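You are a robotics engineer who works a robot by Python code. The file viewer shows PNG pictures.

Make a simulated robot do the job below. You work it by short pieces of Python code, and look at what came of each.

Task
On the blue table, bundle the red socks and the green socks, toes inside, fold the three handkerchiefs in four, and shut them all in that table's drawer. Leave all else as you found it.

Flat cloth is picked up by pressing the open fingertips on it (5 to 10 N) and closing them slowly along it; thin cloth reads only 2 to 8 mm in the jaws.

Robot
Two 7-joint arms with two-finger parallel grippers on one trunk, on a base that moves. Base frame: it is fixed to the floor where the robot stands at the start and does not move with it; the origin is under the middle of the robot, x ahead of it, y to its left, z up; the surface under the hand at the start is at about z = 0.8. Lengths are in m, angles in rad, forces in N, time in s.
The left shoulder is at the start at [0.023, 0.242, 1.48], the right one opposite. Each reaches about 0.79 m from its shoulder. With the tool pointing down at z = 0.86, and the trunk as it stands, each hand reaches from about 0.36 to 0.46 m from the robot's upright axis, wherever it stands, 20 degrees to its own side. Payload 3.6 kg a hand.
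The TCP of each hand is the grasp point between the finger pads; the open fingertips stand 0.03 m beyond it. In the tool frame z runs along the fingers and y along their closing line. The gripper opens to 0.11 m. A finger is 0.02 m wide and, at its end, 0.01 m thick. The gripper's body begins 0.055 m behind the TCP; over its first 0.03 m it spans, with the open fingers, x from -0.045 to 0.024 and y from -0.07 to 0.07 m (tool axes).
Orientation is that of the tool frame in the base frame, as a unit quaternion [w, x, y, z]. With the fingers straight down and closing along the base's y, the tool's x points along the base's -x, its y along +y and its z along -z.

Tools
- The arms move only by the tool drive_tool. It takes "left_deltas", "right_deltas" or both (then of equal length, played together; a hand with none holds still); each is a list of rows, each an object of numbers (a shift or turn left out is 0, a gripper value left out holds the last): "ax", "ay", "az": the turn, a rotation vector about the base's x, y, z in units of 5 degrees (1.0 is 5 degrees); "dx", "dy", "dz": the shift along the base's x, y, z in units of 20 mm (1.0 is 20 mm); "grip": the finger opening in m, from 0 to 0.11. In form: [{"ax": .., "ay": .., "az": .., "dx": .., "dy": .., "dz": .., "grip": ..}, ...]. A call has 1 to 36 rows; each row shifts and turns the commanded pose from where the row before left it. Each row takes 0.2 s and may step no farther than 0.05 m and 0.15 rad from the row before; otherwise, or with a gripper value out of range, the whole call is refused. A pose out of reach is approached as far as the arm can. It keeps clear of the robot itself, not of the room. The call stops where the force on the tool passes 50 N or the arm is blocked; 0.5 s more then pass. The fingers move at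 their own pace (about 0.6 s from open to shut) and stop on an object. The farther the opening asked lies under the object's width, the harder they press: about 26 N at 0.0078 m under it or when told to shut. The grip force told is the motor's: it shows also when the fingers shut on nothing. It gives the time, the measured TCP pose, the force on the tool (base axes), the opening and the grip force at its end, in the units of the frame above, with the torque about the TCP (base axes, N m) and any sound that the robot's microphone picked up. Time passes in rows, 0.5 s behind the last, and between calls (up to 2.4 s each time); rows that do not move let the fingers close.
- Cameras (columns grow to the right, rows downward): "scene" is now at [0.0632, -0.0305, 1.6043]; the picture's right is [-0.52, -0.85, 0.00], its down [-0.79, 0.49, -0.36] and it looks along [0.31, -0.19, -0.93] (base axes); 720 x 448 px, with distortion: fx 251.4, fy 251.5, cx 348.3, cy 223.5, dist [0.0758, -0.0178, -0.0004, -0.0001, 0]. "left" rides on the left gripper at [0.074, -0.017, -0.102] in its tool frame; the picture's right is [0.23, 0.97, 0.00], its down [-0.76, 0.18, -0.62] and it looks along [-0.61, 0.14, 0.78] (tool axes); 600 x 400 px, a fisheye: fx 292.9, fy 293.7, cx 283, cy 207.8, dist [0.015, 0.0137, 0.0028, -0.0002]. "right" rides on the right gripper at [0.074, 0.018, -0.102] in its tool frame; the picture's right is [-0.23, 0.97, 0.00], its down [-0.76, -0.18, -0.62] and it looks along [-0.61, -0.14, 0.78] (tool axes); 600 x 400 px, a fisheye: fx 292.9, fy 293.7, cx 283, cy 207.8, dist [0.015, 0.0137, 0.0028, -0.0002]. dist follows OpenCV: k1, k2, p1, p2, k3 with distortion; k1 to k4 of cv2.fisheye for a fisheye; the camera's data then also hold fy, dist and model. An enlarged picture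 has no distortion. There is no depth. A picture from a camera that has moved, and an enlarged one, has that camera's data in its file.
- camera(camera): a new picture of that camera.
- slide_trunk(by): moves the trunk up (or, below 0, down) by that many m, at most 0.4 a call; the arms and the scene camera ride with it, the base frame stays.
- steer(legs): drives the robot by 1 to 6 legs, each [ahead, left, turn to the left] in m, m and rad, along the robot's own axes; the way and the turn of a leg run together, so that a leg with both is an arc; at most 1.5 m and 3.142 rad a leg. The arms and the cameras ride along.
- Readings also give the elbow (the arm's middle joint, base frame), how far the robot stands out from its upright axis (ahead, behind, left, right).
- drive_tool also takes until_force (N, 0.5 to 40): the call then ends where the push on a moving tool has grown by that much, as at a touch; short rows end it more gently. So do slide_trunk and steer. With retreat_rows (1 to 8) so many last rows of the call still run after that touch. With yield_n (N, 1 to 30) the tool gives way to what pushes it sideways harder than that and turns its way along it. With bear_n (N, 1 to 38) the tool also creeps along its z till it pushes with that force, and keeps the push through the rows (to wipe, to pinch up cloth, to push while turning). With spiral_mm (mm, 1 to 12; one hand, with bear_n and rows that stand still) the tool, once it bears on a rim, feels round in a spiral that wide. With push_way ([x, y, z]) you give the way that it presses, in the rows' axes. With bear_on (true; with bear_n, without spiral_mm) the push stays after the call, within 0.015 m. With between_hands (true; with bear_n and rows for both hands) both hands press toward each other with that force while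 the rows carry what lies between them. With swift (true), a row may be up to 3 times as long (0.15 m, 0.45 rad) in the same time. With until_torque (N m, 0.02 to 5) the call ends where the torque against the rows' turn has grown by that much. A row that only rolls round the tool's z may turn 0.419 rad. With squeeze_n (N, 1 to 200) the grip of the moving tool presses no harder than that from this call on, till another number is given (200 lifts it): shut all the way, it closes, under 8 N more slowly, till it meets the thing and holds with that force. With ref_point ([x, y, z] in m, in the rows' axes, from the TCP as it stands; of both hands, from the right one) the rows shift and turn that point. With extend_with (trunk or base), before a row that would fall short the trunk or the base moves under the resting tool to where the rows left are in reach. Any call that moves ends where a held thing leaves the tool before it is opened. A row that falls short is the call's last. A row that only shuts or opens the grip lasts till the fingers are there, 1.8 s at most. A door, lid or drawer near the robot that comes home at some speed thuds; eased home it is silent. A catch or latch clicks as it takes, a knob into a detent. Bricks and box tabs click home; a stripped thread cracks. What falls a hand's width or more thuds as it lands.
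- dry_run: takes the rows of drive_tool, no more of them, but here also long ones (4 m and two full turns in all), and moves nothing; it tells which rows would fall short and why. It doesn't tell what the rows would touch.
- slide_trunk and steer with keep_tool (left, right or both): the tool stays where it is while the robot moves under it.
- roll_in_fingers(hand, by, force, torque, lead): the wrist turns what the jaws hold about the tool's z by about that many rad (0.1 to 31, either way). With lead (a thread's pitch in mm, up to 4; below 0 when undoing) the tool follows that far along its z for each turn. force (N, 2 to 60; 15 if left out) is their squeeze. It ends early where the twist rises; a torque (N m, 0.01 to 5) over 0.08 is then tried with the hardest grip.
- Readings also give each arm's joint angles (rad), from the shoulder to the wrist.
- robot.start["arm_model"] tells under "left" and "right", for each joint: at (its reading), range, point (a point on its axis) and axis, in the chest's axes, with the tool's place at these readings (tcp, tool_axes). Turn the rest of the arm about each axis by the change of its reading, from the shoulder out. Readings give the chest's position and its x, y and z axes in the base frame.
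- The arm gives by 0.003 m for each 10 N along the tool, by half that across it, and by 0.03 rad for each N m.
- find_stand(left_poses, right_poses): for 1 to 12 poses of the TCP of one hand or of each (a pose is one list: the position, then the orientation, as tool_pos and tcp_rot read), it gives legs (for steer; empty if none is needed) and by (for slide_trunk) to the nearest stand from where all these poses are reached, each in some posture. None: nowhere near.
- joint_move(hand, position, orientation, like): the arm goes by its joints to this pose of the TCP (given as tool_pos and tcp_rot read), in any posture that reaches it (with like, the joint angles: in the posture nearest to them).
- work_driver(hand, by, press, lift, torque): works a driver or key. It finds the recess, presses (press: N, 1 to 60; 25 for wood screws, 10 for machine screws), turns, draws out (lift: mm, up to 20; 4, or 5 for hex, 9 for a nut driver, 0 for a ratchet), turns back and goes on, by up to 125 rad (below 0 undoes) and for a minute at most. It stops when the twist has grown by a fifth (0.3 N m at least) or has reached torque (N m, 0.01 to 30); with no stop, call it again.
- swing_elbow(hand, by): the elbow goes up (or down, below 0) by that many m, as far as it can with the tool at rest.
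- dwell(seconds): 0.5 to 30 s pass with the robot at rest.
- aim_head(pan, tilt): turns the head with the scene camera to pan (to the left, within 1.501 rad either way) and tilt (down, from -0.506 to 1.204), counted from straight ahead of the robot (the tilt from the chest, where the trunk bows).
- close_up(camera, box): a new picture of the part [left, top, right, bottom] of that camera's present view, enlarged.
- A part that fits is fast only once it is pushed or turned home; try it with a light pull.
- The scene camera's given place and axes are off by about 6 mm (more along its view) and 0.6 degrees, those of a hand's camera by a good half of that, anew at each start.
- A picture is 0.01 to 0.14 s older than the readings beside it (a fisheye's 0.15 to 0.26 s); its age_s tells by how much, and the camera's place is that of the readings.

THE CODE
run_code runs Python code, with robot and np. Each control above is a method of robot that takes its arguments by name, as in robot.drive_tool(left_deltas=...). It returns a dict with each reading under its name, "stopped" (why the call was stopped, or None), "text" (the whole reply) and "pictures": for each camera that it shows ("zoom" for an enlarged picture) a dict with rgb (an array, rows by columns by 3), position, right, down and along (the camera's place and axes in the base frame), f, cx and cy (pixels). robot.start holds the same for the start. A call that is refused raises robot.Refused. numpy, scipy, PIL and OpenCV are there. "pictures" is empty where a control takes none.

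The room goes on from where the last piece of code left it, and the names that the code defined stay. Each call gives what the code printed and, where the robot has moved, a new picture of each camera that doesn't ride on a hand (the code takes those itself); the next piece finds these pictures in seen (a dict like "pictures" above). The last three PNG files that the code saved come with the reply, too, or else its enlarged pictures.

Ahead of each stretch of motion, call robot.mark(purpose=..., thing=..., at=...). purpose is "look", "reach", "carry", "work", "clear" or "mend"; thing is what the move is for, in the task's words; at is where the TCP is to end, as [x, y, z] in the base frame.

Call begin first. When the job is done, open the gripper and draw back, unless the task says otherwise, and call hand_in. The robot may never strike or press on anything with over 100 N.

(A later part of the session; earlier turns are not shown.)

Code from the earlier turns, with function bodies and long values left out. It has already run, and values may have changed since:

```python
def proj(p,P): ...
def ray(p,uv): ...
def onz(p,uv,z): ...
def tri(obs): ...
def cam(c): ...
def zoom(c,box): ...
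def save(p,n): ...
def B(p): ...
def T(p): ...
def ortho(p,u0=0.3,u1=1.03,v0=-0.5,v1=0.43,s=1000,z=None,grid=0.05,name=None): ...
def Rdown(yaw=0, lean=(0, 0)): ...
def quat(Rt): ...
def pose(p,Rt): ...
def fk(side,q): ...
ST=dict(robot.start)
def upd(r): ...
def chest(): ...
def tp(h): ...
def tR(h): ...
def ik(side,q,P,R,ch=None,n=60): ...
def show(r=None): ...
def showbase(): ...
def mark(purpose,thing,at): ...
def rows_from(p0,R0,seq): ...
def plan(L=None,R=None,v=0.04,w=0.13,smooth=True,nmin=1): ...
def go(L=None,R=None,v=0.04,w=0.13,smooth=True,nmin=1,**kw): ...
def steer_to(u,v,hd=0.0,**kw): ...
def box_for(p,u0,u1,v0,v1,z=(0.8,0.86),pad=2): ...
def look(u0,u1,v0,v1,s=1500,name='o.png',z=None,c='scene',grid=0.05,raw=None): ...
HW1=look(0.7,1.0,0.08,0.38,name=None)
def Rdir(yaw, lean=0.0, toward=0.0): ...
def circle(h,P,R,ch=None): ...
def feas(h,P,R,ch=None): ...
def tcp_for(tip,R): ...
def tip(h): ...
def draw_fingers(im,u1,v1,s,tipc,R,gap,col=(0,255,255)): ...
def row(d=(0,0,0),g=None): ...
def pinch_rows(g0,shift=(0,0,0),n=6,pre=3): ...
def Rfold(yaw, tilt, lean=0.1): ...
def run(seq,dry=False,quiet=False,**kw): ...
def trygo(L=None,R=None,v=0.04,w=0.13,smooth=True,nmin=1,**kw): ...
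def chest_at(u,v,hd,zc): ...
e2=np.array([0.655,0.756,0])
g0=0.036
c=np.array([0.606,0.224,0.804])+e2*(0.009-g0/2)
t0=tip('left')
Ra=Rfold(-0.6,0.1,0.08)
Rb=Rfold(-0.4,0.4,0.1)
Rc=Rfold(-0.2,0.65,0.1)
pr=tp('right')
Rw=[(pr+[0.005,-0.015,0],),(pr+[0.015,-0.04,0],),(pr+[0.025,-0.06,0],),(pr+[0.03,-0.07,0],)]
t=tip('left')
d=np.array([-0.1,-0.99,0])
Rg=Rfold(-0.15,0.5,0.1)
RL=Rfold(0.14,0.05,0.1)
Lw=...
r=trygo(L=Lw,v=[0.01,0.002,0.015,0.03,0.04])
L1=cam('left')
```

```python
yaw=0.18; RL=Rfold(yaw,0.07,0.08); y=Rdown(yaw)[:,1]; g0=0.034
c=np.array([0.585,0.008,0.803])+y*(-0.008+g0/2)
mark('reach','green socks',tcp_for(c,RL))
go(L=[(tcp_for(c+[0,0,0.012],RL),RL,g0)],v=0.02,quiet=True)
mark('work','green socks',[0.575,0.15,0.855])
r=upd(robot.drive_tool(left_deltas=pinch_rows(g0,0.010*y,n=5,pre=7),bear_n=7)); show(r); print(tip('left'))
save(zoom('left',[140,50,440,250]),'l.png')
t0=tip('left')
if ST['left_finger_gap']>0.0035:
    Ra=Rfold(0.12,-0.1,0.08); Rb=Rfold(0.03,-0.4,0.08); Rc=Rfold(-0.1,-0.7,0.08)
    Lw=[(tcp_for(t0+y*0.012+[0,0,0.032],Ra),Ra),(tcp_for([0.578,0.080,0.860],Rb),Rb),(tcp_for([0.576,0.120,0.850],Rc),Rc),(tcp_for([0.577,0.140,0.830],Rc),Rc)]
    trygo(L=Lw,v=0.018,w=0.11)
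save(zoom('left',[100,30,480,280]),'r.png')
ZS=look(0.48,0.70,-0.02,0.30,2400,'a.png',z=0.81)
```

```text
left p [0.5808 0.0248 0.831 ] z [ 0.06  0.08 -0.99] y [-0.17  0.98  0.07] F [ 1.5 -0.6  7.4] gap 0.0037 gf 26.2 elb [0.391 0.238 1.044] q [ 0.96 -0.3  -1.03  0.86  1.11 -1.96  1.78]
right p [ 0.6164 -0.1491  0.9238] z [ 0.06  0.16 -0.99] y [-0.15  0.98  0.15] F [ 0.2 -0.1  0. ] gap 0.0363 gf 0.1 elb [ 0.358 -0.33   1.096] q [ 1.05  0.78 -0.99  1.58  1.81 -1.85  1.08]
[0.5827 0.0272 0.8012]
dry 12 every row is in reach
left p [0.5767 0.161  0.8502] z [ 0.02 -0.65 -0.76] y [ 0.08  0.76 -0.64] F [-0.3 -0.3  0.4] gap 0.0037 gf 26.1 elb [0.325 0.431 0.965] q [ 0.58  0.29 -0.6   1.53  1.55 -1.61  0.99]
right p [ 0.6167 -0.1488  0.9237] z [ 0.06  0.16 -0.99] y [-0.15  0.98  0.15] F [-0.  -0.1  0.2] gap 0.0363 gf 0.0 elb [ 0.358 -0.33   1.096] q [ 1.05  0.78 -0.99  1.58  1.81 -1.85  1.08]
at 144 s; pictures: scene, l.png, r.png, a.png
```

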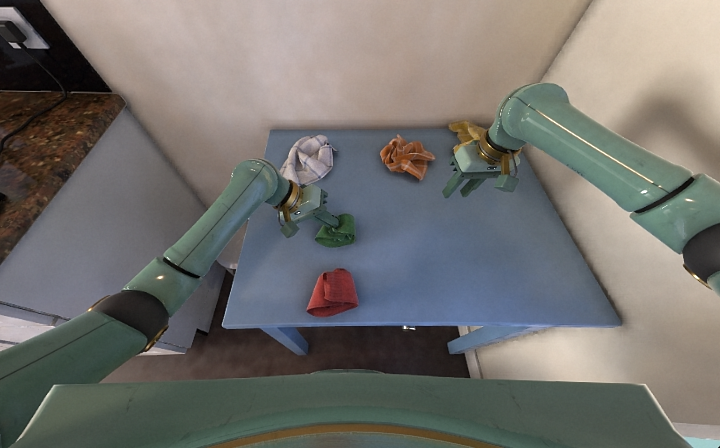

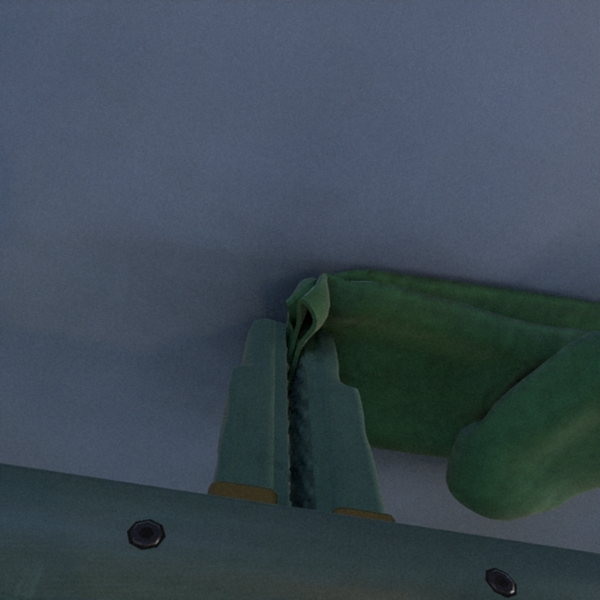

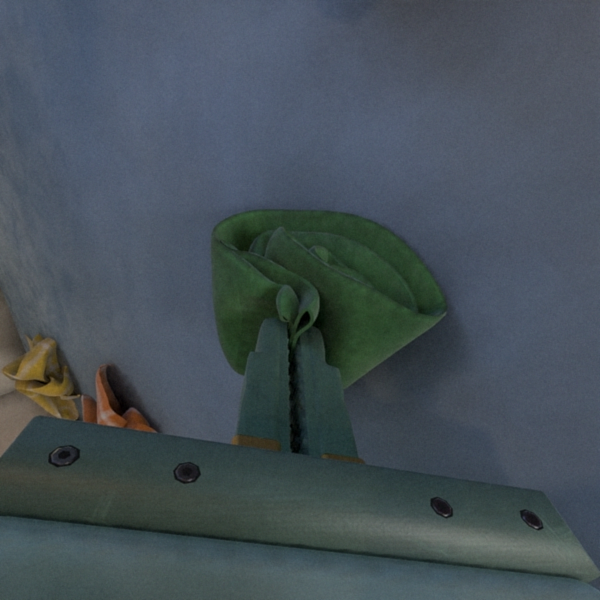

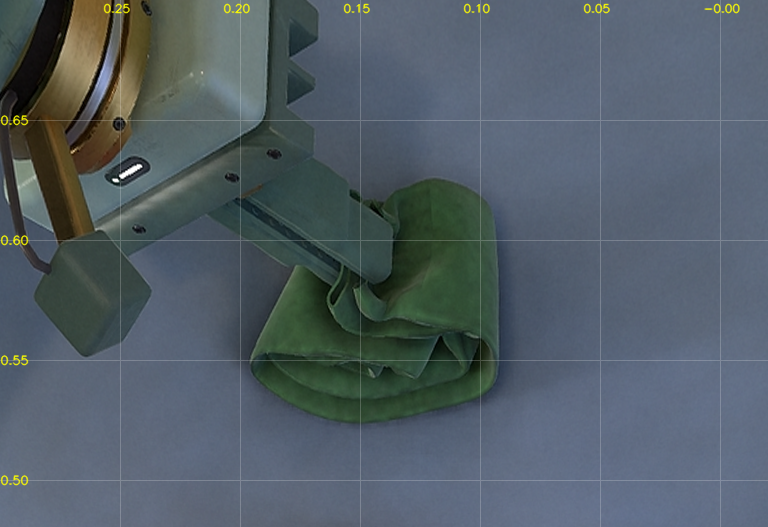

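```python
t=tip('left')+[0,0.006,0]
go(L=[(tcp_for(t,Rc),)],quiet=True)
mark('clear','green socks',[0.62,0.36,0.93])
Rg=Rfold(-0.1,-0.55,0.1)
Lw=[(tcp_for(t+[0,0.002,0.004],Rc),Rc,0.016),(tcp_for(t+[0,0.004,0.006],Rc),Rc),(tcp_for(t+[0,0.024,0.018],Rc),Rc),(tcp_for(t+[0,0.04,0.045],Rg),Rg),([0.63,0.36,0.93],Rfold(-0.3,0,0.25),0.036)]
trygo(L=Lw,v=[0.01,0.002,0.015,0.03,0.04])
save(zoom('left',[0,0,400,270]),'l.png')
ZS=look(0.34,0.70,0.0,0.30,2000,'a.png',z=0.815)
HW=look(0.68,1.0,0.06,0.40,2000,'b.png',z=0.802)
```

```text
dry 12 every row is in reach
left p [0.6308 0.3594 0.9292] z [ 0.24 -0.07 -0.97] y [0.3  0.96 0.  ] F [-0.1 -0.   0.2] gap 0.0357 gf 0.1 elb [0.353 0.53  1.041] q [ 0.82  0.65 -0.67  1.73  1.52 -2.03  1.03]
right p [ 0.6168 -0.1489  0.9237] z [ 0.06  0.16 -0.99] y [-0.15  0.98  0.15] F [0.2 0.2 0.3] gap 0.0363 gf 0.1 elb [ 0.358 -0.33   1.096] q [ 1.05  0.78 -0.99  1.58  1.81 -1.85  1.08]
at 148 s; pictures: scene, l.png, a.png, b.png
```

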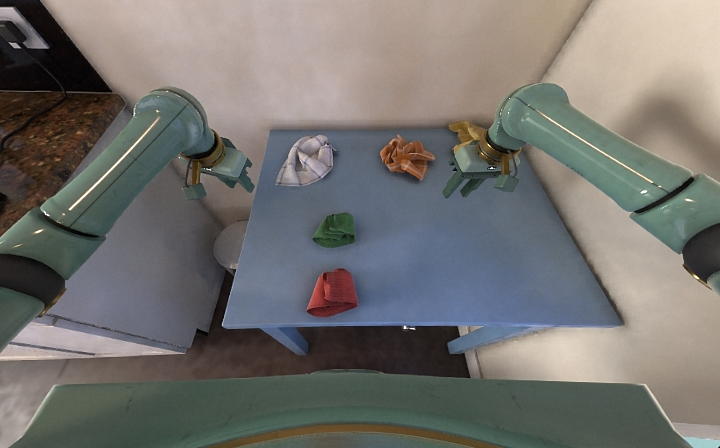

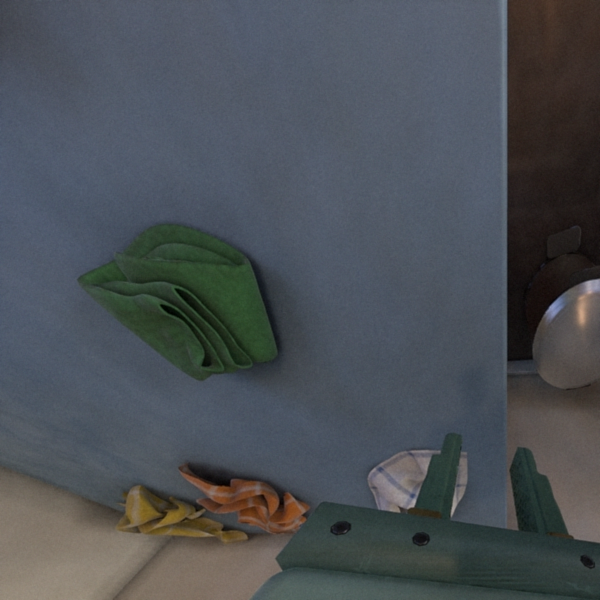

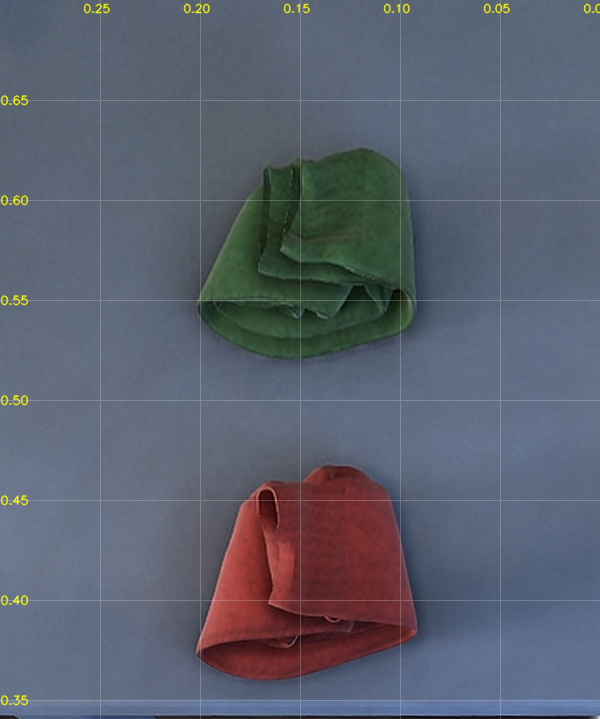

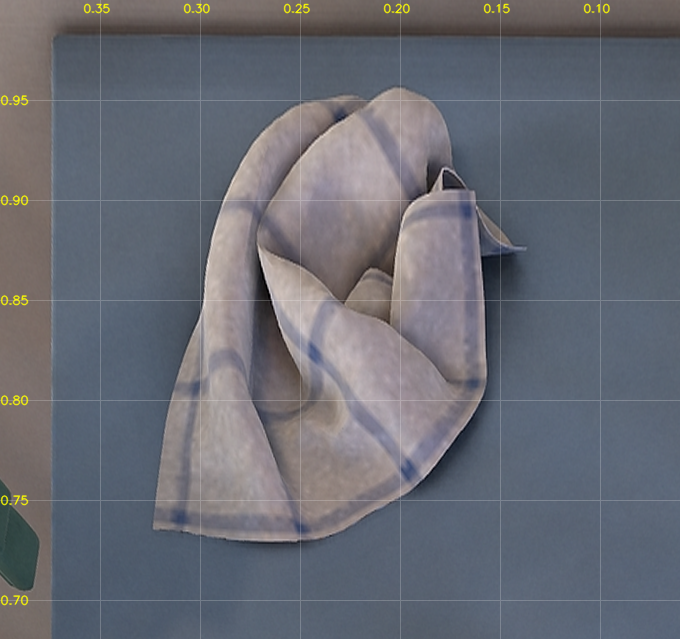

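```python
mark('reach','green socks',[0.575,0.143,0.84])
steer_to(0.04,0.17,0)
RR=Rfold(-0.1,0,0.12)
c=np.array([0.575,0.142,0.806])
r=trygo(R=[(tcp_for(c+[-0.005,-0.03,0.08],RR),RR,0.108),(tcp_for(c+[0,0,0.05],RR),),(tcp_for(c,RR),)],v=[0.045,0.03,0.018])
save(zoom('right',[100,30,480,280]),'r.png')
RRe=Rfold(-0.1,0,0.12)
for P in ([0.57,0,0.84],[0.56,-0.2,0.84],[0.555,-0.33,0.84],[0.555,-0.33,0.92],[0.43,-0.2,0.84],[0.43,-0.33,0.84],[0.43,-0.33,0.92],[0.45,-0.2,0.93]): print(feas('right',P,RRe))
```

```text
left p [0.5654 0.4237 0.9292] z [ 0.24 -0.07 -0.97] y [0.28 0.96 0.  ] F [-0.1 -0.3  0.1] gap 0.0357 gf 0.0 elb [0.286 0.59  1.041] q [ 0.81  0.65 -0.67  1.73  1.52 -2.03  1.04]
right p [ 0.5584 -0.0847  0.9244] z [ 0.06  0.16 -0.99] y [-0.17  0.97  0.15] F [-0.2  0.   0.1] gap 0.0363 gf 0.0 elb [ 0.303 -0.269  1.096] q [ 1.05  0.78 -0.99  1.58  1.81 -1.85  1.08]
base [0.0409 0.1746] hd -0.003 out [0.56, 0.32, 0.5, 0.52] chest [0.0812 0.175  1.2268] bow [ 0.9935 -0.0005 -0.1136] [-0.34, 0.423] [0.002, 0.998]
dry 10 every row is in reach
left p [0.5661 0.4233 0.9292] z [ 0.24 -0.07 -0.97] y [0.28 0.96 0.  ] F [ 0.3 -0.1 -0.1] gap 0.0357 gf 0.0 elb [0.286 0.59  1.041] q [ 0.81  0.65 -0.67  1.73  1.52 -2.03  1.04]
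right p [0.5717 0.142  0.8353] z [ 0.12 -0.01 -0.99] y [ 0.1  1.  -0. ] F [ 0.  -0.1  0.2] gap 0.1076 gf 0.0 elb [ 0.368 -0.079  1.061] q [ 1.11  0.12 -1.3   1.16  1.4  -1.74  1.62]
r d=0.492 worst=-0.202 err=0.000 elb=[ 0.34 -0.19  1.06] q=[ 1.06  0.51 -1.23  1.43  1.46 -1.72  1.48]
r d=0.496 worst=-0.302 err=0.000 elb=[ 0.27 -0.29  1.09] q=[ 0.97  0.89 -1.1   1.41  1.55 -1.53  1.01]
r d=0.541 worst=-0.321 err=0.000 elb=[ 0.25 -0.31  1.11] q=[ 0.95  0.99 -1.02  1.11  1.65 -1.43  0.57]
r d=0.517 worst=-0.338 err=0.000 elb=[ 0.24 -0.33  1.14] q=[ 1.04  1.09 -0.98  1.28  1.77 -1.65  0.71]
r d=0.386 worst=-0.356 err=0.000 elb=[ 0.19 -0.35  1.13] q=[ 0.78  1.24 -1.17  1.95  1.43 -1.37  1.24]
r d=0.447 worst=-0.371 err=0.000 elb=[ 0.16 -0.37  1.17] q=[ 0.72  1.4  -1.11  1.67  1.62 -1.15  0.72]
r d=0.418 worst=-0.378 err=0.000 elb=[ 0.14 -0.38  1.2 ] q=[ 0.83  1.52 -1.06  1.8   1.78 -1.34  0.79]
r d=0.367 worst=-0.363 err=0.000 elb=[ 0.19 -0.36  1.16] q=[ 0.94  1.29 -1.08  2.03  1.7  -1.64  1.31]
at 152 s; pictures: scene, r.png
```

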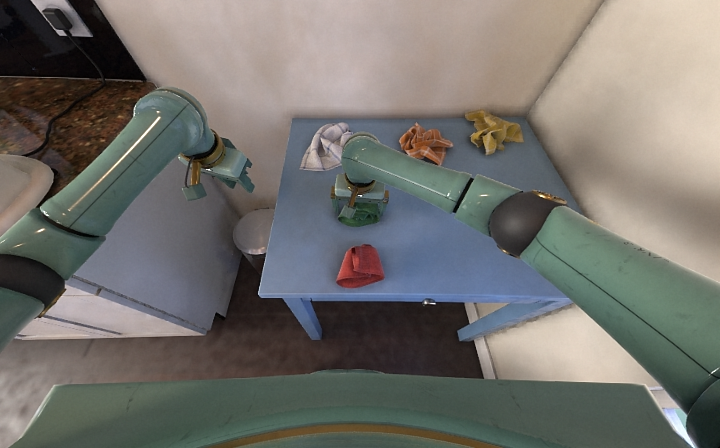

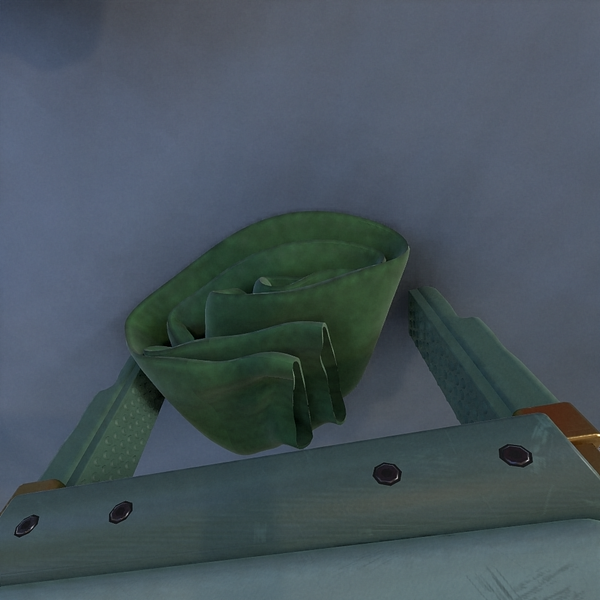

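```python
mark('carry','green socks',[0.555,-0.33,0.833])
p=tp('right'); p[2]=0.833
go(R=[(p,None,0.09),(p,None,0.075),(p,None,0.066),(p+[-0.005,-0.1,0],)],v=0.03)
save(zoom('right',[100,30,480,280]),'r.png')
```

```text
left p [0.566  0.4232 0.9291] z [ 0.24 -0.07 -0.97] y [0.28 0.96 0.  ] F [ 0.   0.2 -0.2] gap 0.0357 gf 0.1 elb [0.286 0.59  1.041] q [ 0.81  0.65 -0.67  1.73  1.52 -2.03  1.04]
right p [0.5668 0.0414 0.8325] z [ 0.12 -0.01 -0.99] y [ 0.1  1.  -0. ] F [0.2 0.2 0.4] gap 0.0649 gf 0.7 elb [ 0.346 -0.166  1.057] q [ 1.05  0.4  -1.25  1.38  1.43 -1.73  1.54]
at 155 s; pictures: scene, r.png
```

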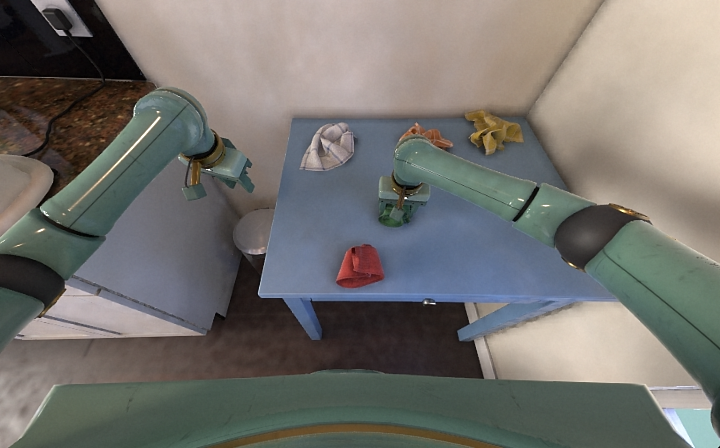

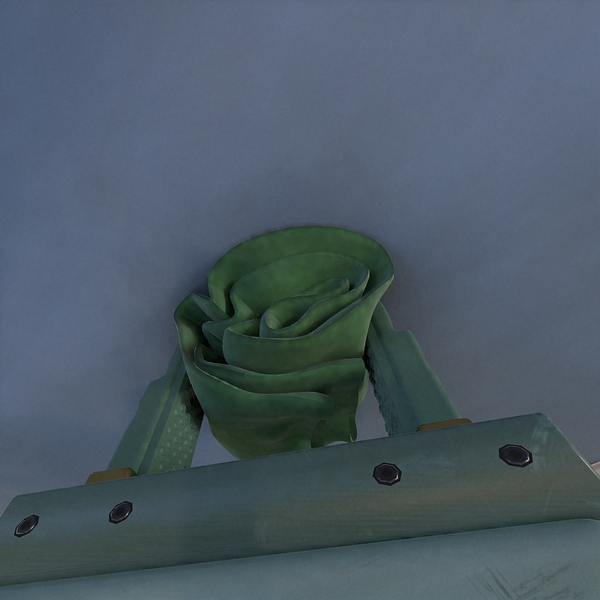

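```python
p=np.array([0.56,-0.335,0.833])
go(R=[(p,)],v=0.035,quiet=True)
mark('clear','green socks',[0.55,-0.3,0.92])
go(R=[(p,None,0.085),(p+[0,0,0.002],None,0.1),(p+[0,0,0.075],),([0.50,-0.15,0.915],None,0.108)],v=0.04,quiet=True)
mark('reach','red socks',[0.42,0.143,0.835])
RR=Rfold(-0.03,0,0.05); c=np.array([0.417,0.140,0.8035])
r=trygo(R=[(tcp_for(c+[0.01,-0.04,0.075],RR),RR,0.108),(tcp_for(c+[0,0,0.055],RR),)],v=[0.045,0.03])
R1=cam('right'); im=ortho(R1,0.32,0.52,0.02,0.28,2400,0.81); draw_fingers(im,0.52,0.28,2400,c,RR,0.108); save(im,'b.png')
ZS=look(0.46,0.66,-0.44,-0.22,2400,'a.png',z=0.815)
```

```text
dry 8 every row is in reach
left p [0.5662 0.4233 0.9291] z [ 0.24 -0.07 -0.97] y [0.28 0.96 0.  ] F [0.3 0.3 0.4] gap 0.0357 gf 0.0 elb [0.286 0.59  1.041] q [ 0.81  0.65 -0.67  1.73  1.52 -2.03  1.04]
right p [0.4152 0.1407 0.8881] z [ 0.04  0.   -1.  ] y [0.03 1.   0.  ] F [ 0.3 -0.2  0. ] gap 0.1079 gf 0.0 elb [ 0.361 -0.146  1.069] q [ 1.14  0.34 -1.46  1.9   1.68 -2.02  2.2 ]
at 162 s; pictures: scene, b.png, a.png
```

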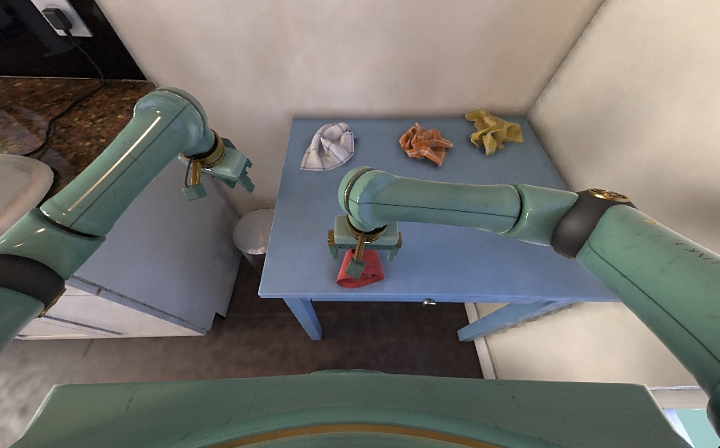

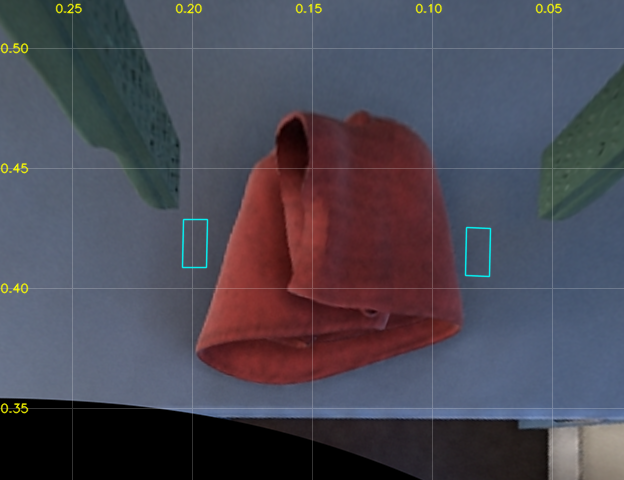

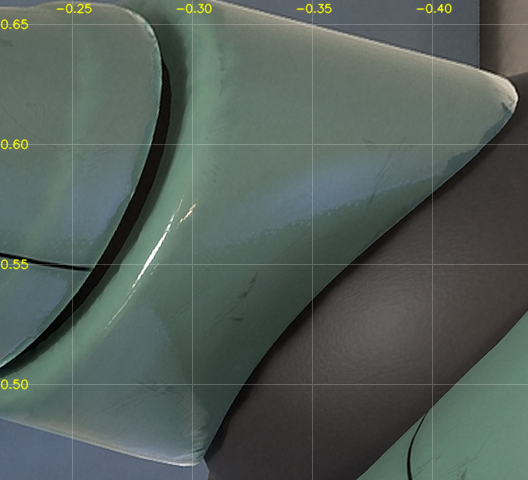

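```python
r=upd(robot.swing_elbow(hand='right',by=-0.07))
p=tcp_for(c,RR)
go(R=[(p,)],v=0.02,quiet=True)
mark('carry','red socks',[0.435,-0.33,0.833])
go(R=[(p,None,0.09),(p,None,0.075),(p,None,0.068),(p+[0.008,-0.1,0],),([0.43,-0.2,0.833],Rfold(-0.03,0,0.08))],v=0.035)
print(feas('right',[0.435,-0.33,0.833],tR('right')),feas('right',[0.435,-0.33,0.91],tR('right')))
save(zoom('right',[0,30,480,350]),'r.png')
```

```text
left p [0.566  0.4233 0.9292] z [ 0.24 -0.07 -0.97] y [0.28 0.96 0.  ] F [ 0.1 -0.   0.1] gap 0.0357 gf 0.0 elb [0.286 0.59  1.041] q [ 0.81  0.65 -0.67  1.73  1.52 -2.03  1.04]
right p [ 0.43   -0.1991  0.8332] z [ 0.08  0.   -1.  ] y [0.03 1.   0.  ] F [0.7 0.4 0.5] gap 0.0672 gf 0.4 elb [ 0.161 -0.332  1.068] q [ 0.33  1.06 -0.56  1.91  1.46 -1.68  1.11]
r d=0.460 worst=-0.368 err=0.000 elb=[ 0.14 -0.35  1.11] q=[ 0.24  1.2  -0.42  1.6   1.59 -1.47  0.64] r d=0.432 worst=-0.376 err=0.000 elb=[ 0.14 -0.37  1.16] q=[ 0.27  1.37 -0.38  1.74  1.78 -1.57  0.74]
at 168 s; pictures: scene, r.png
```

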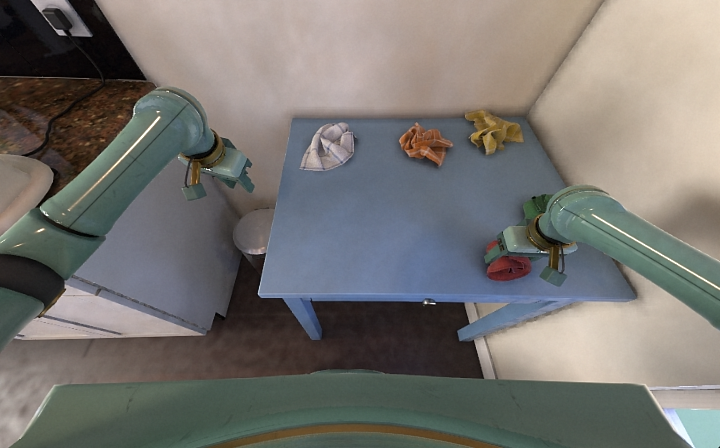

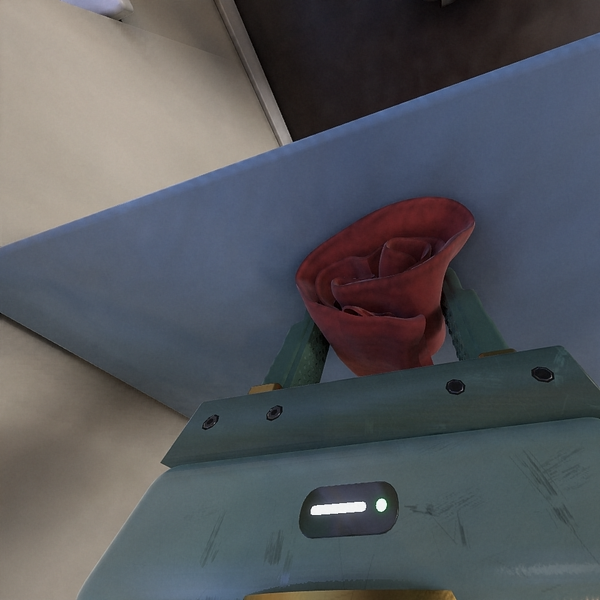

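```python
p=np.array([0.44,-0.325,0.833]); RR=Rfold(-0.03,0,0.08)
go(R=[(p,RR)],v=0.035)
mark('clear','red socks',[0.55,-0.05,0.93])
Rt=Rfold(0.0,-0.25,0.15)
Rw=[(p,None,0.085),(p+[0,0,0.002],None,0.1),(p+[0.003,0.004,0.045],Rfold(0,-0.12,0.1)),(p+[0.015,0.02,0.08],Rt),([0.56,-0.12,0.93],Rfold(0.1,0,0.25),0.04)]
for w in Rw[2:]: print(feas('right',w[0],w[1]))
go(R=Rw,v=0.04)
ZS=look(0.34,0.66,-0.44,-0.2,2400,'a.png',z=0.815)
```

```text
left p [0.566  0.4233 0.9292] z [ 0.24 -0.07 -0.97] y [0.28 0.96 0.  ] F [ 0.2 -0.1  0.1] gap 0.0357 gf 0.2 elb [0.286 0.59  1.041] q [ 0.81  0.65 -0.67  1.73  1.52 -2.03  1.04]
right p [ 0.4398 -0.325   0.833 ] z [ 0.08 -0.01 -1.  ] y [ 0.04  1.   -0.  ] F [0.  0.2 0.4] gap 0.0672 gf 0.1 elb [ 0.147 -0.353  1.103] q [ 0.28  1.19 -0.45  1.61  1.58 -1.48  0.67]
r d=0.428 worst=-0.371 err=0.000 elb=[ 0.15 -0.36  1.13] q=[ 0.32  1.27 -0.46  1.76  1.55 -1.6   0.82]
r d=0.399 worst=-0.370 err=0.000 elb=[ 0.16 -0.36  1.13] q=[ 0.41  1.26 -0.5   1.89  1.48 -1.77  1.01]
r d=0.430 worst=-0.307 err=0.000 elb=[ 0.27 -0.27  1.06] q=[ 0.81  0.77 -0.68  1.75  1.52 -1.97  1.15]
left p [0.566  0.4228 0.9294] z [ 0.24 -0.07 -0.97] y [0.28 0.96 0.  ] F [ 0.2 -0.5 -0.2] gap 0.0357 gf 0.1 elb [0.286 0.59  1.041] q [ 0.81  0.65 -0.67  1.73  1.52 -2.03  1.04]
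right p [ 0.5598 -0.1198  0.9302] z [ 0.25  0.02 -0.97] y [-0.11  0.99 -0.  ] F [ 0.2 -0.1  0.2] gap 0.0405 gf 0.1 elb [ 0.268 -0.266  1.05 ] q [ 0.78  0.74 -0.64  1.75  1.52 -2.    1.15]
at 174 s; pictures: scene, a.png
```

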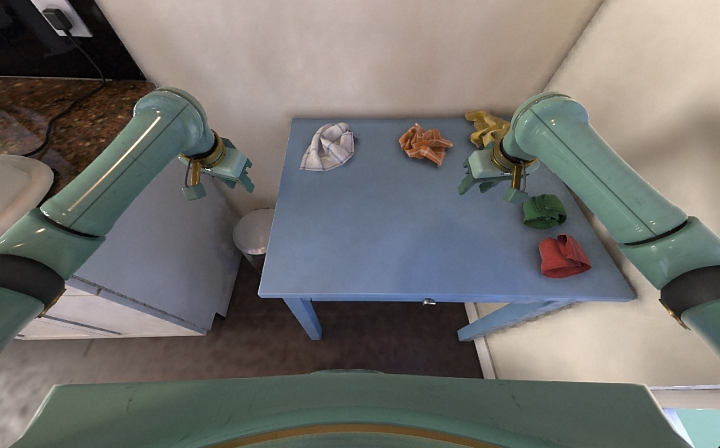

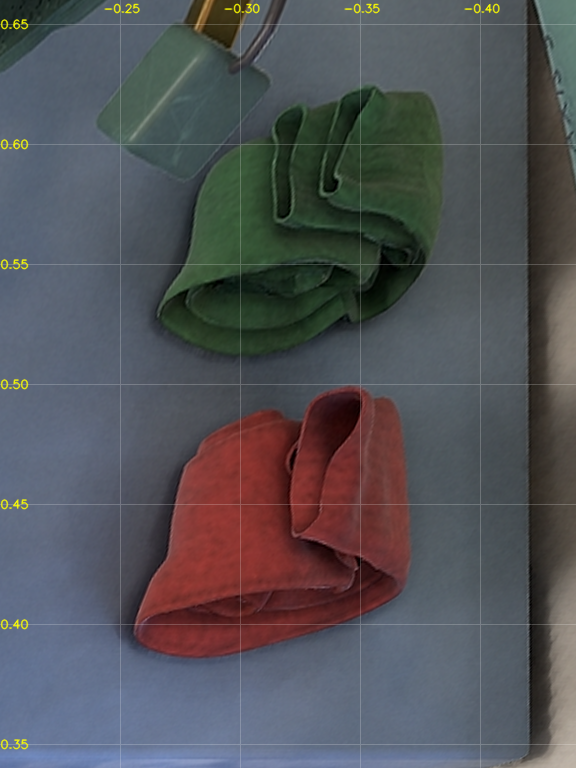

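```python
HW2=look(0.72,0.97,0.12,0.34,name=None)
def side(*ps,name='a.png'):
    ims=[p['rgb'] if isinstance(p,dict) else p for p in ps]; H=max(i.shape[0] for i in ims)
    save(np.hstack([np.pad(i,((0,H-i.shape[0]),(0,0),(0,0))) for i in ims]),name)
save(HW1,'a.png'); save(HW2,'b.png')
def zoom_at(c,P,half=0.1):
    p=cam(c); q=proj(p,B(P)); d=np.linalg.norm(B(P)-p['position']); r=max(p['f']*half/d,20); H,W=p['rgb'].shape[:2]
    a=1.6 if c=='scene' else 1.0
    return zoom(c,[max(0,q[0]-r*a),max(0,q[1]-r),min(W,q[0]+r*a),min(H,q[1]+r)])
HWr=zoom_at('right',[0.85,0.22,0.82],0.15); save(HWr,'r.png')
```

```text
at 174 s; pictures: a.png, b.png, r.png
```

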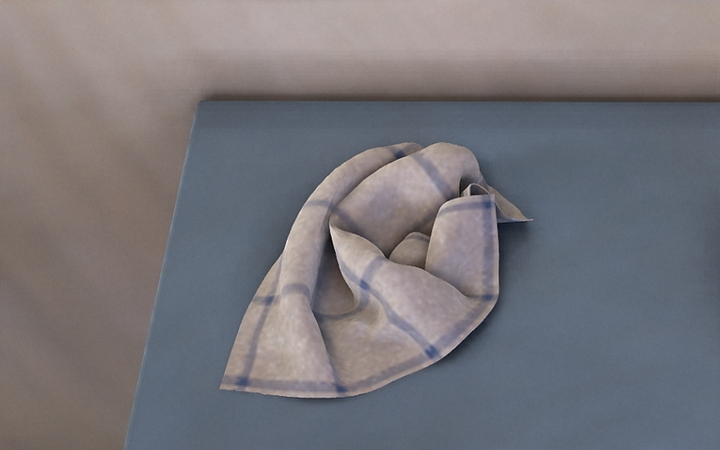

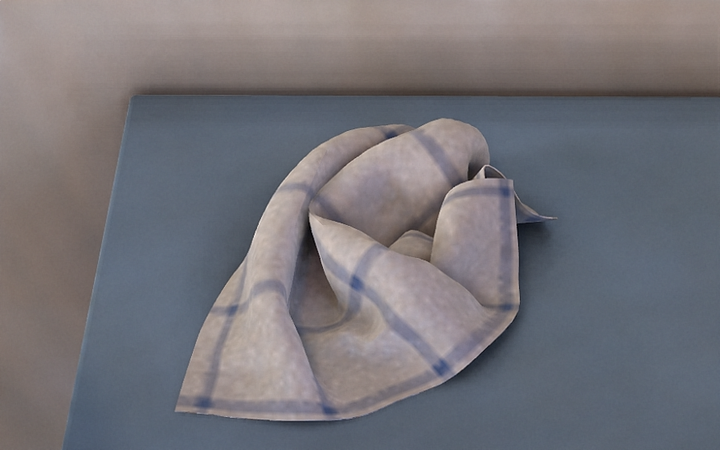

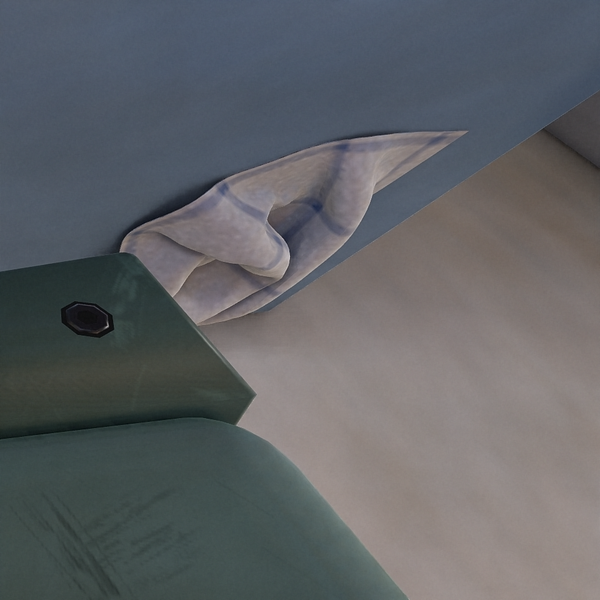

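```python
for a,b in (([220,389],[175,412]),([342,390],[329,411]),([432,353],[441,368]),([487,298],[508,307]),([494,195],[513,179]),([533,220],[558,218])):
    X,er=tri([(HW1,a),(HW2,b)]); print(T(X),er)
mark('reach','white handkerchief',[0.74,0.32,0.87])
steer_to(0.125,0.165,0)
dA=np.array([-0.72,0.69,0]); A0=np.array([0.735,0.320,0.801]); g0=0.034
RL=Rfold(0.80,-0.02,0.2)
c=A0+dA*(0.006-g0/2)
Lw=[(tcp_for(c+[0,0,0.035],RL),RL,g0)]
r=go(L=Lw+[(tcp_for(c,RL),)],dry=True)
if 'every row' in r['text']: go(L=Lw,v=0.03)
L1=cam('left'); im=ortho(L1,0.68,0.84,0.22,0.39,4000,0.801,grid=0.02); draw_fingers(im,0.84,0.39,4000,c,RL,g0); save(im,'a.png'); save(L1,'l.png')
```

```text
[0.7347 0.3241 0.8021] [array([0.7, 0.4]), array([-1. , -0.5])]
[0.7318 0.2491 0.8055] [array([-0. ,  0.1]), array([-0.1, -0.1])]
[0.758  0.1959 0.8082] [array([0. , 0.2]), array([-0.2, -0.1])]
[0.7996 0.1636 0.81  ] [array([0.9, 0.8]), array([-1.3, -1. ])]
[0.8605 0.1606 0.8386] [array([0.2, 0.3]), array([-0.4, -0.3])]
[0.8609 0.1372 0.8146] [array([0.5, 0.5]), array([-0.8, -0.6])]
left p [0.6506 0.4136 0.9294] z [ 0.24 -0.07 -0.97] y [0.28 0.96 0.  ] F [-0.1 -0.4  0.1] gap 0.0357 gf 0.0 elb [0.371 0.58  1.041] q [ 0.81  0.65 -0.67  1.73  1.52 -2.03  1.04]
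right p [ 0.6458 -0.1289  0.93  ] z [ 0.25  0.03 -0.97] y [-0.11  0.99 -0.  ] F [-0.2 -0.1  0.2] gap 0.0405 gf 0.1 elb [ 0.355 -0.275  1.05 ] q [ 0.78  0.74 -0.64  1.75  1.51 -2.    1.15]
base [0.1277 0.1638] hd 0.002 out [0.56, 0.29, 0.5, 0.52] chest [0.1669 0.164  1.2269] bow [ 0.9936  0.001  -0.1137] [-0.34, 0.423] [0.002, 0.998]
dry 10 every row is in reach
left p [0.739  0.309  0.8651] z [ 0.15  0.13 -0.98] y [-0.72  0.7  -0.02] F [ 0.  -0.1  0.2] gap 0.0357 gf 0.1 elb [0.451 0.414 1.058] q [ 1.06  0.09 -0.79  0.91  1.09 -1.9   1.93]
right p [ 0.6462 -0.1286  0.9297] z [ 0.25  0.02 -0.97] y [-0.11  0.99 -0.  ] F [-0.2  0.1  0. ] gap 0.0405 gf 0.1 elb [ 0.355 -0.276  1.049] q [ 0.78  0.74 -0.64  1.75  1.51 -2.    1.15]
at 178 s; pictures: scene, a.png, l.png
```

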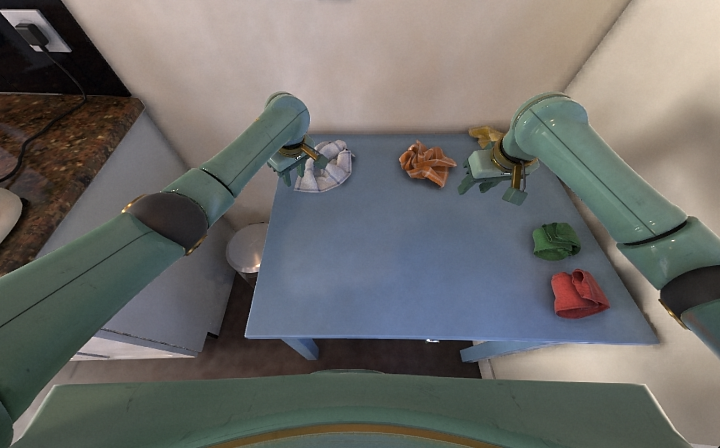

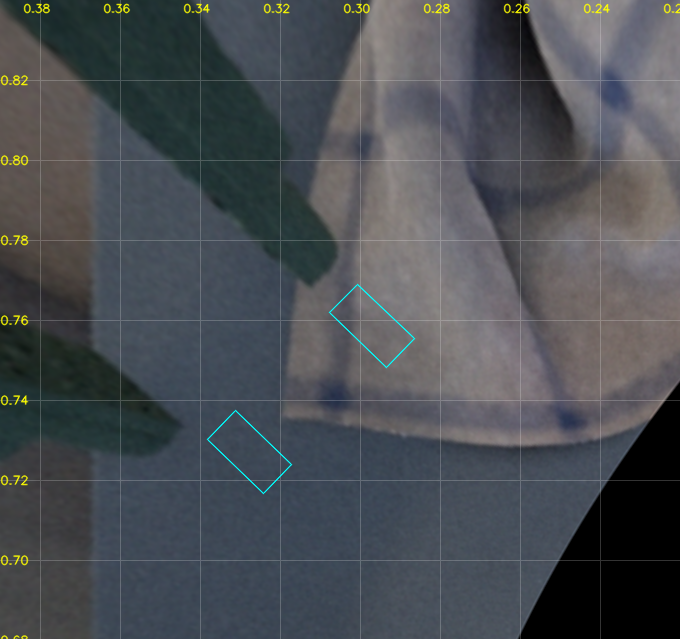

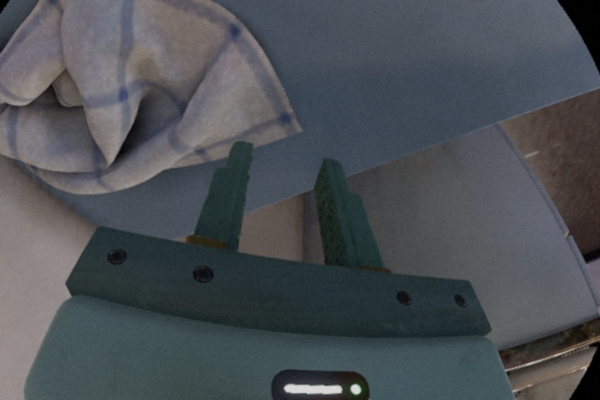

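```python
c=c+[0.001,-0.002,0]
go(L=[(tcp_for(c-RL[:,2]*0.008,RL),RL,g0)],v=0.018,quiet=True)
mark('work','white handkerchief',tp('left'))
r=upd(robot.drive_tool(left_deltas=pinch_rows(g0,-0.010*dA,n=6,pre=6),bear_n=7)); show(r); print(tip('left'))
save(zoom('left',[160,60,420,240]),'l.png')
```

```text
left p [0.7474 0.2999 0.8293] z [ 0.16  0.13 -0.98] y [-0.72  0.7  -0.02] F [-1.   1.   6.2] gap 0.0018 gf 25.7 elb [0.456 0.389 1.065] q [ 1.09  0.01 -0.83  0.68  0.98 -1.67  1.8 ]
right p [ 0.6457 -0.1288  0.9298] z [ 0.25  0.03 -0.97] y [-0.11  0.99 -0.  ] F [0.1 0.  0.2] gap 0.0405 gf 0.1 elb [ 0.355 -0.276  1.049] q [ 0.78  0.74 -0.64  1.75  1.51 -2.    1.15]
[0.7521 0.3039 0.7999]
at 182 s; pictures: scene, l.png
```

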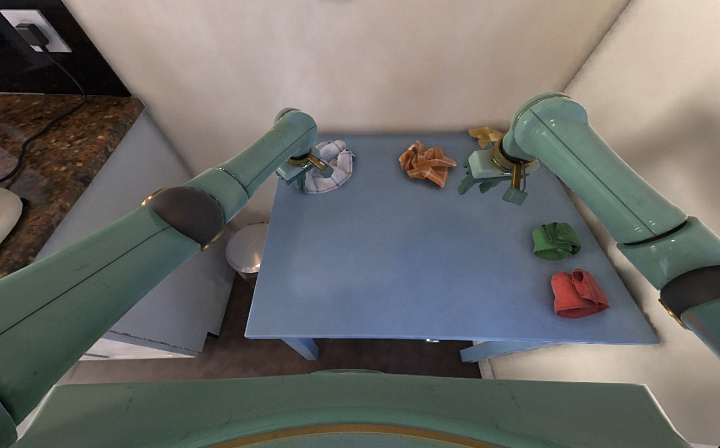

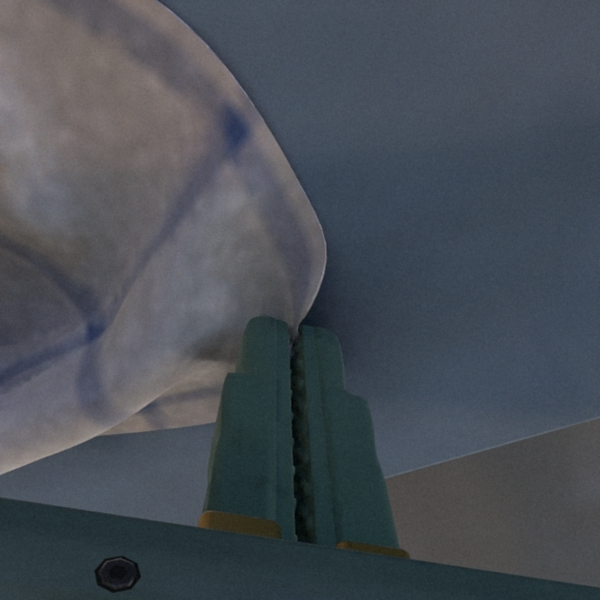

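```python
mark('carry','white handkerchief',[0.46,0.29,0.85])
RLb=Rfold(0.6,-0.3,0.1)
r=trygo(L=[(tcp_for([0.72,0.305,0.82],RL),),(tcp_for([0.47,0.28,0.825],RLb),RLb)],v=0.028)
H1=look(0.40,0.95,0.0,0.38,1500,'a.png',z=0.802,raw='b.png'); save(cam('left'),'l.png')
```

```text
dry 12 every row is in reach
left p [0.4624 0.2869 0.8507] z [ 0.25 -0.19 -0.95] y [-0.54  0.79 -0.3 ] F [-0.  -0.1  0.1] gap 0.0018 gf 26.2 elb [0.252 0.549 0.954] q [ 0.28  0.54 -0.77  2.26  1.09 -2.    2.25]
right p [ 0.6462 -0.1287  0.9297] z [ 0.25  0.03 -0.97] y [-0.11  0.99 -0.  ] F [-0.2  0.   0.2] gap 0.0405 gf 0.1 elb [ 0.355 -0.275  1.05 ] q [ 0.78  0.74 -0.64  1.75  1.51 -2.    1.15]
at 186 s; pictures: scene, a.png, b.png, l.png
```

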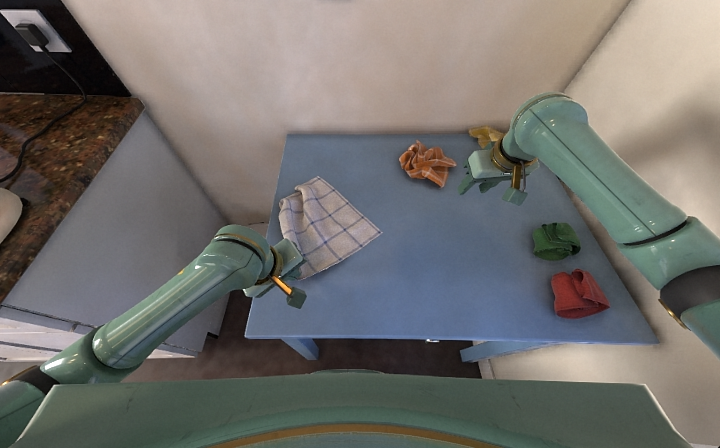

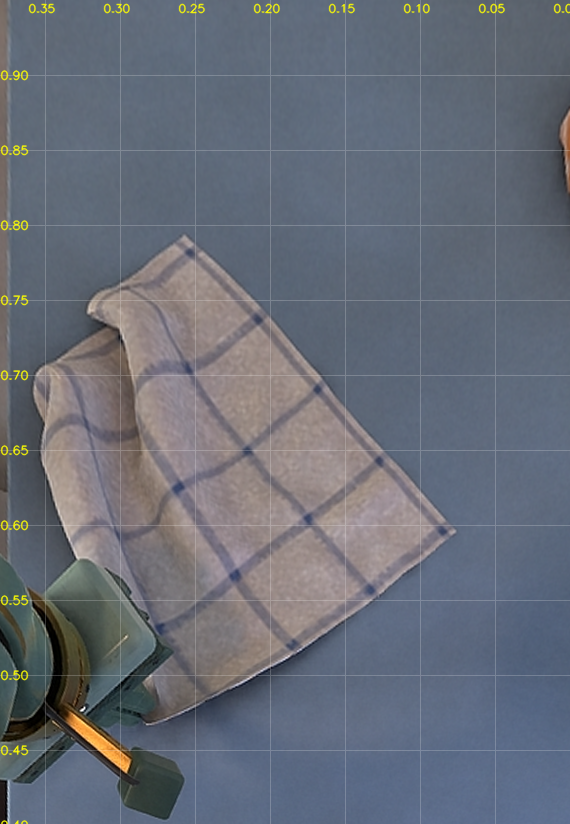

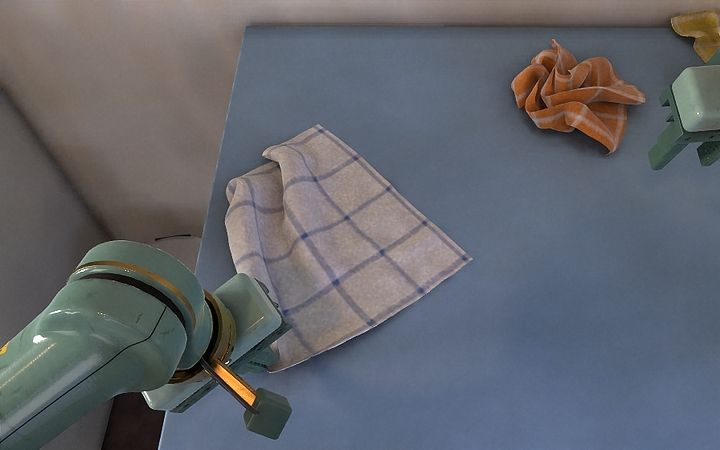

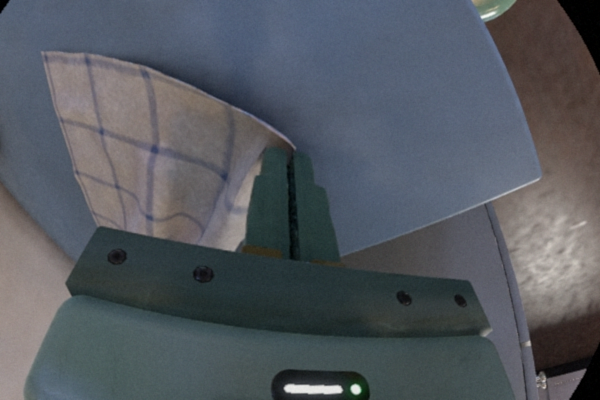

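```python
def corner_setup(h,C,dout,lean=0.12,g0=0.034,past=0.006,flip=False,tilt=0.02):
    """closing line along the outward diagonal dout; returns centre, R, dout"""
    d=np.array([dout[0],dout[1],0.]); d/=np.linalg.norm(d)
    sg=1 if (h=='left')!=flip else -1      # +1: outer finger is +y
    y=sg*d; yaw=np.arctan2(-y[0],y[1])
    R=Rfold(yaw,-sg*tilt,lean)
    return np.array([C[0],C[1],0.801])+d*(past-g0/2),R,d
def hand_ortho(h,c,R=None,g0=0.034,half=0.07,name='a.png',z=0.801,s=4500):
    p=cam(h); im=ortho(p,c[0]-half,c[0]+half,c[1]-half,c[1]+half,s,z,grid=0.02)
    if R is not None: draw_fingers(im,c[0]+half,c[1]+half,s,c,R,g0)
    if name: save(im,name)
    return im
g0=0.034
c,RR,d=corner_setup('right',[0.594,0.073],[-0.14,-0.99])
mark('reach','white handkerchief',tcp_for(c,RR))
trygo(R=[(tcp_for(c+[0,-0.01,0.045],RR),RR,g0),(tcp_for(c+[0,0,0.03],RR),)],v=[0.035,0.02])
hand_ortho('right',c,RR); save(cam('right'),'r.png')
```

```text
dry 8 every row is in reach
left p [0.4624 0.2869 0.8507] z [ 0.25 -0.19 -0.95] y [-0.54  0.79 -0.3 ] F [-0.1 -0.   0.2] gap 0.0018 gf 25.7 elb [0.252 0.549 0.954] q [ 0.28  0.54 -0.77  2.26  1.09 -2.    2.25]
right p [0.5921 0.0845 0.8606] z [ 0.12  0.   -0.99] y [0.13 0.99 0.02] F [ 0.2 -0.   0.4] gap 0.0345 gf 0.0 elb [ 0.397 -0.145  1.003] q [ 0.82  0.3  -0.98  1.65  1.4  -2.16  1.87]
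at 188 s; pictures: scene, a.png, r.png
```

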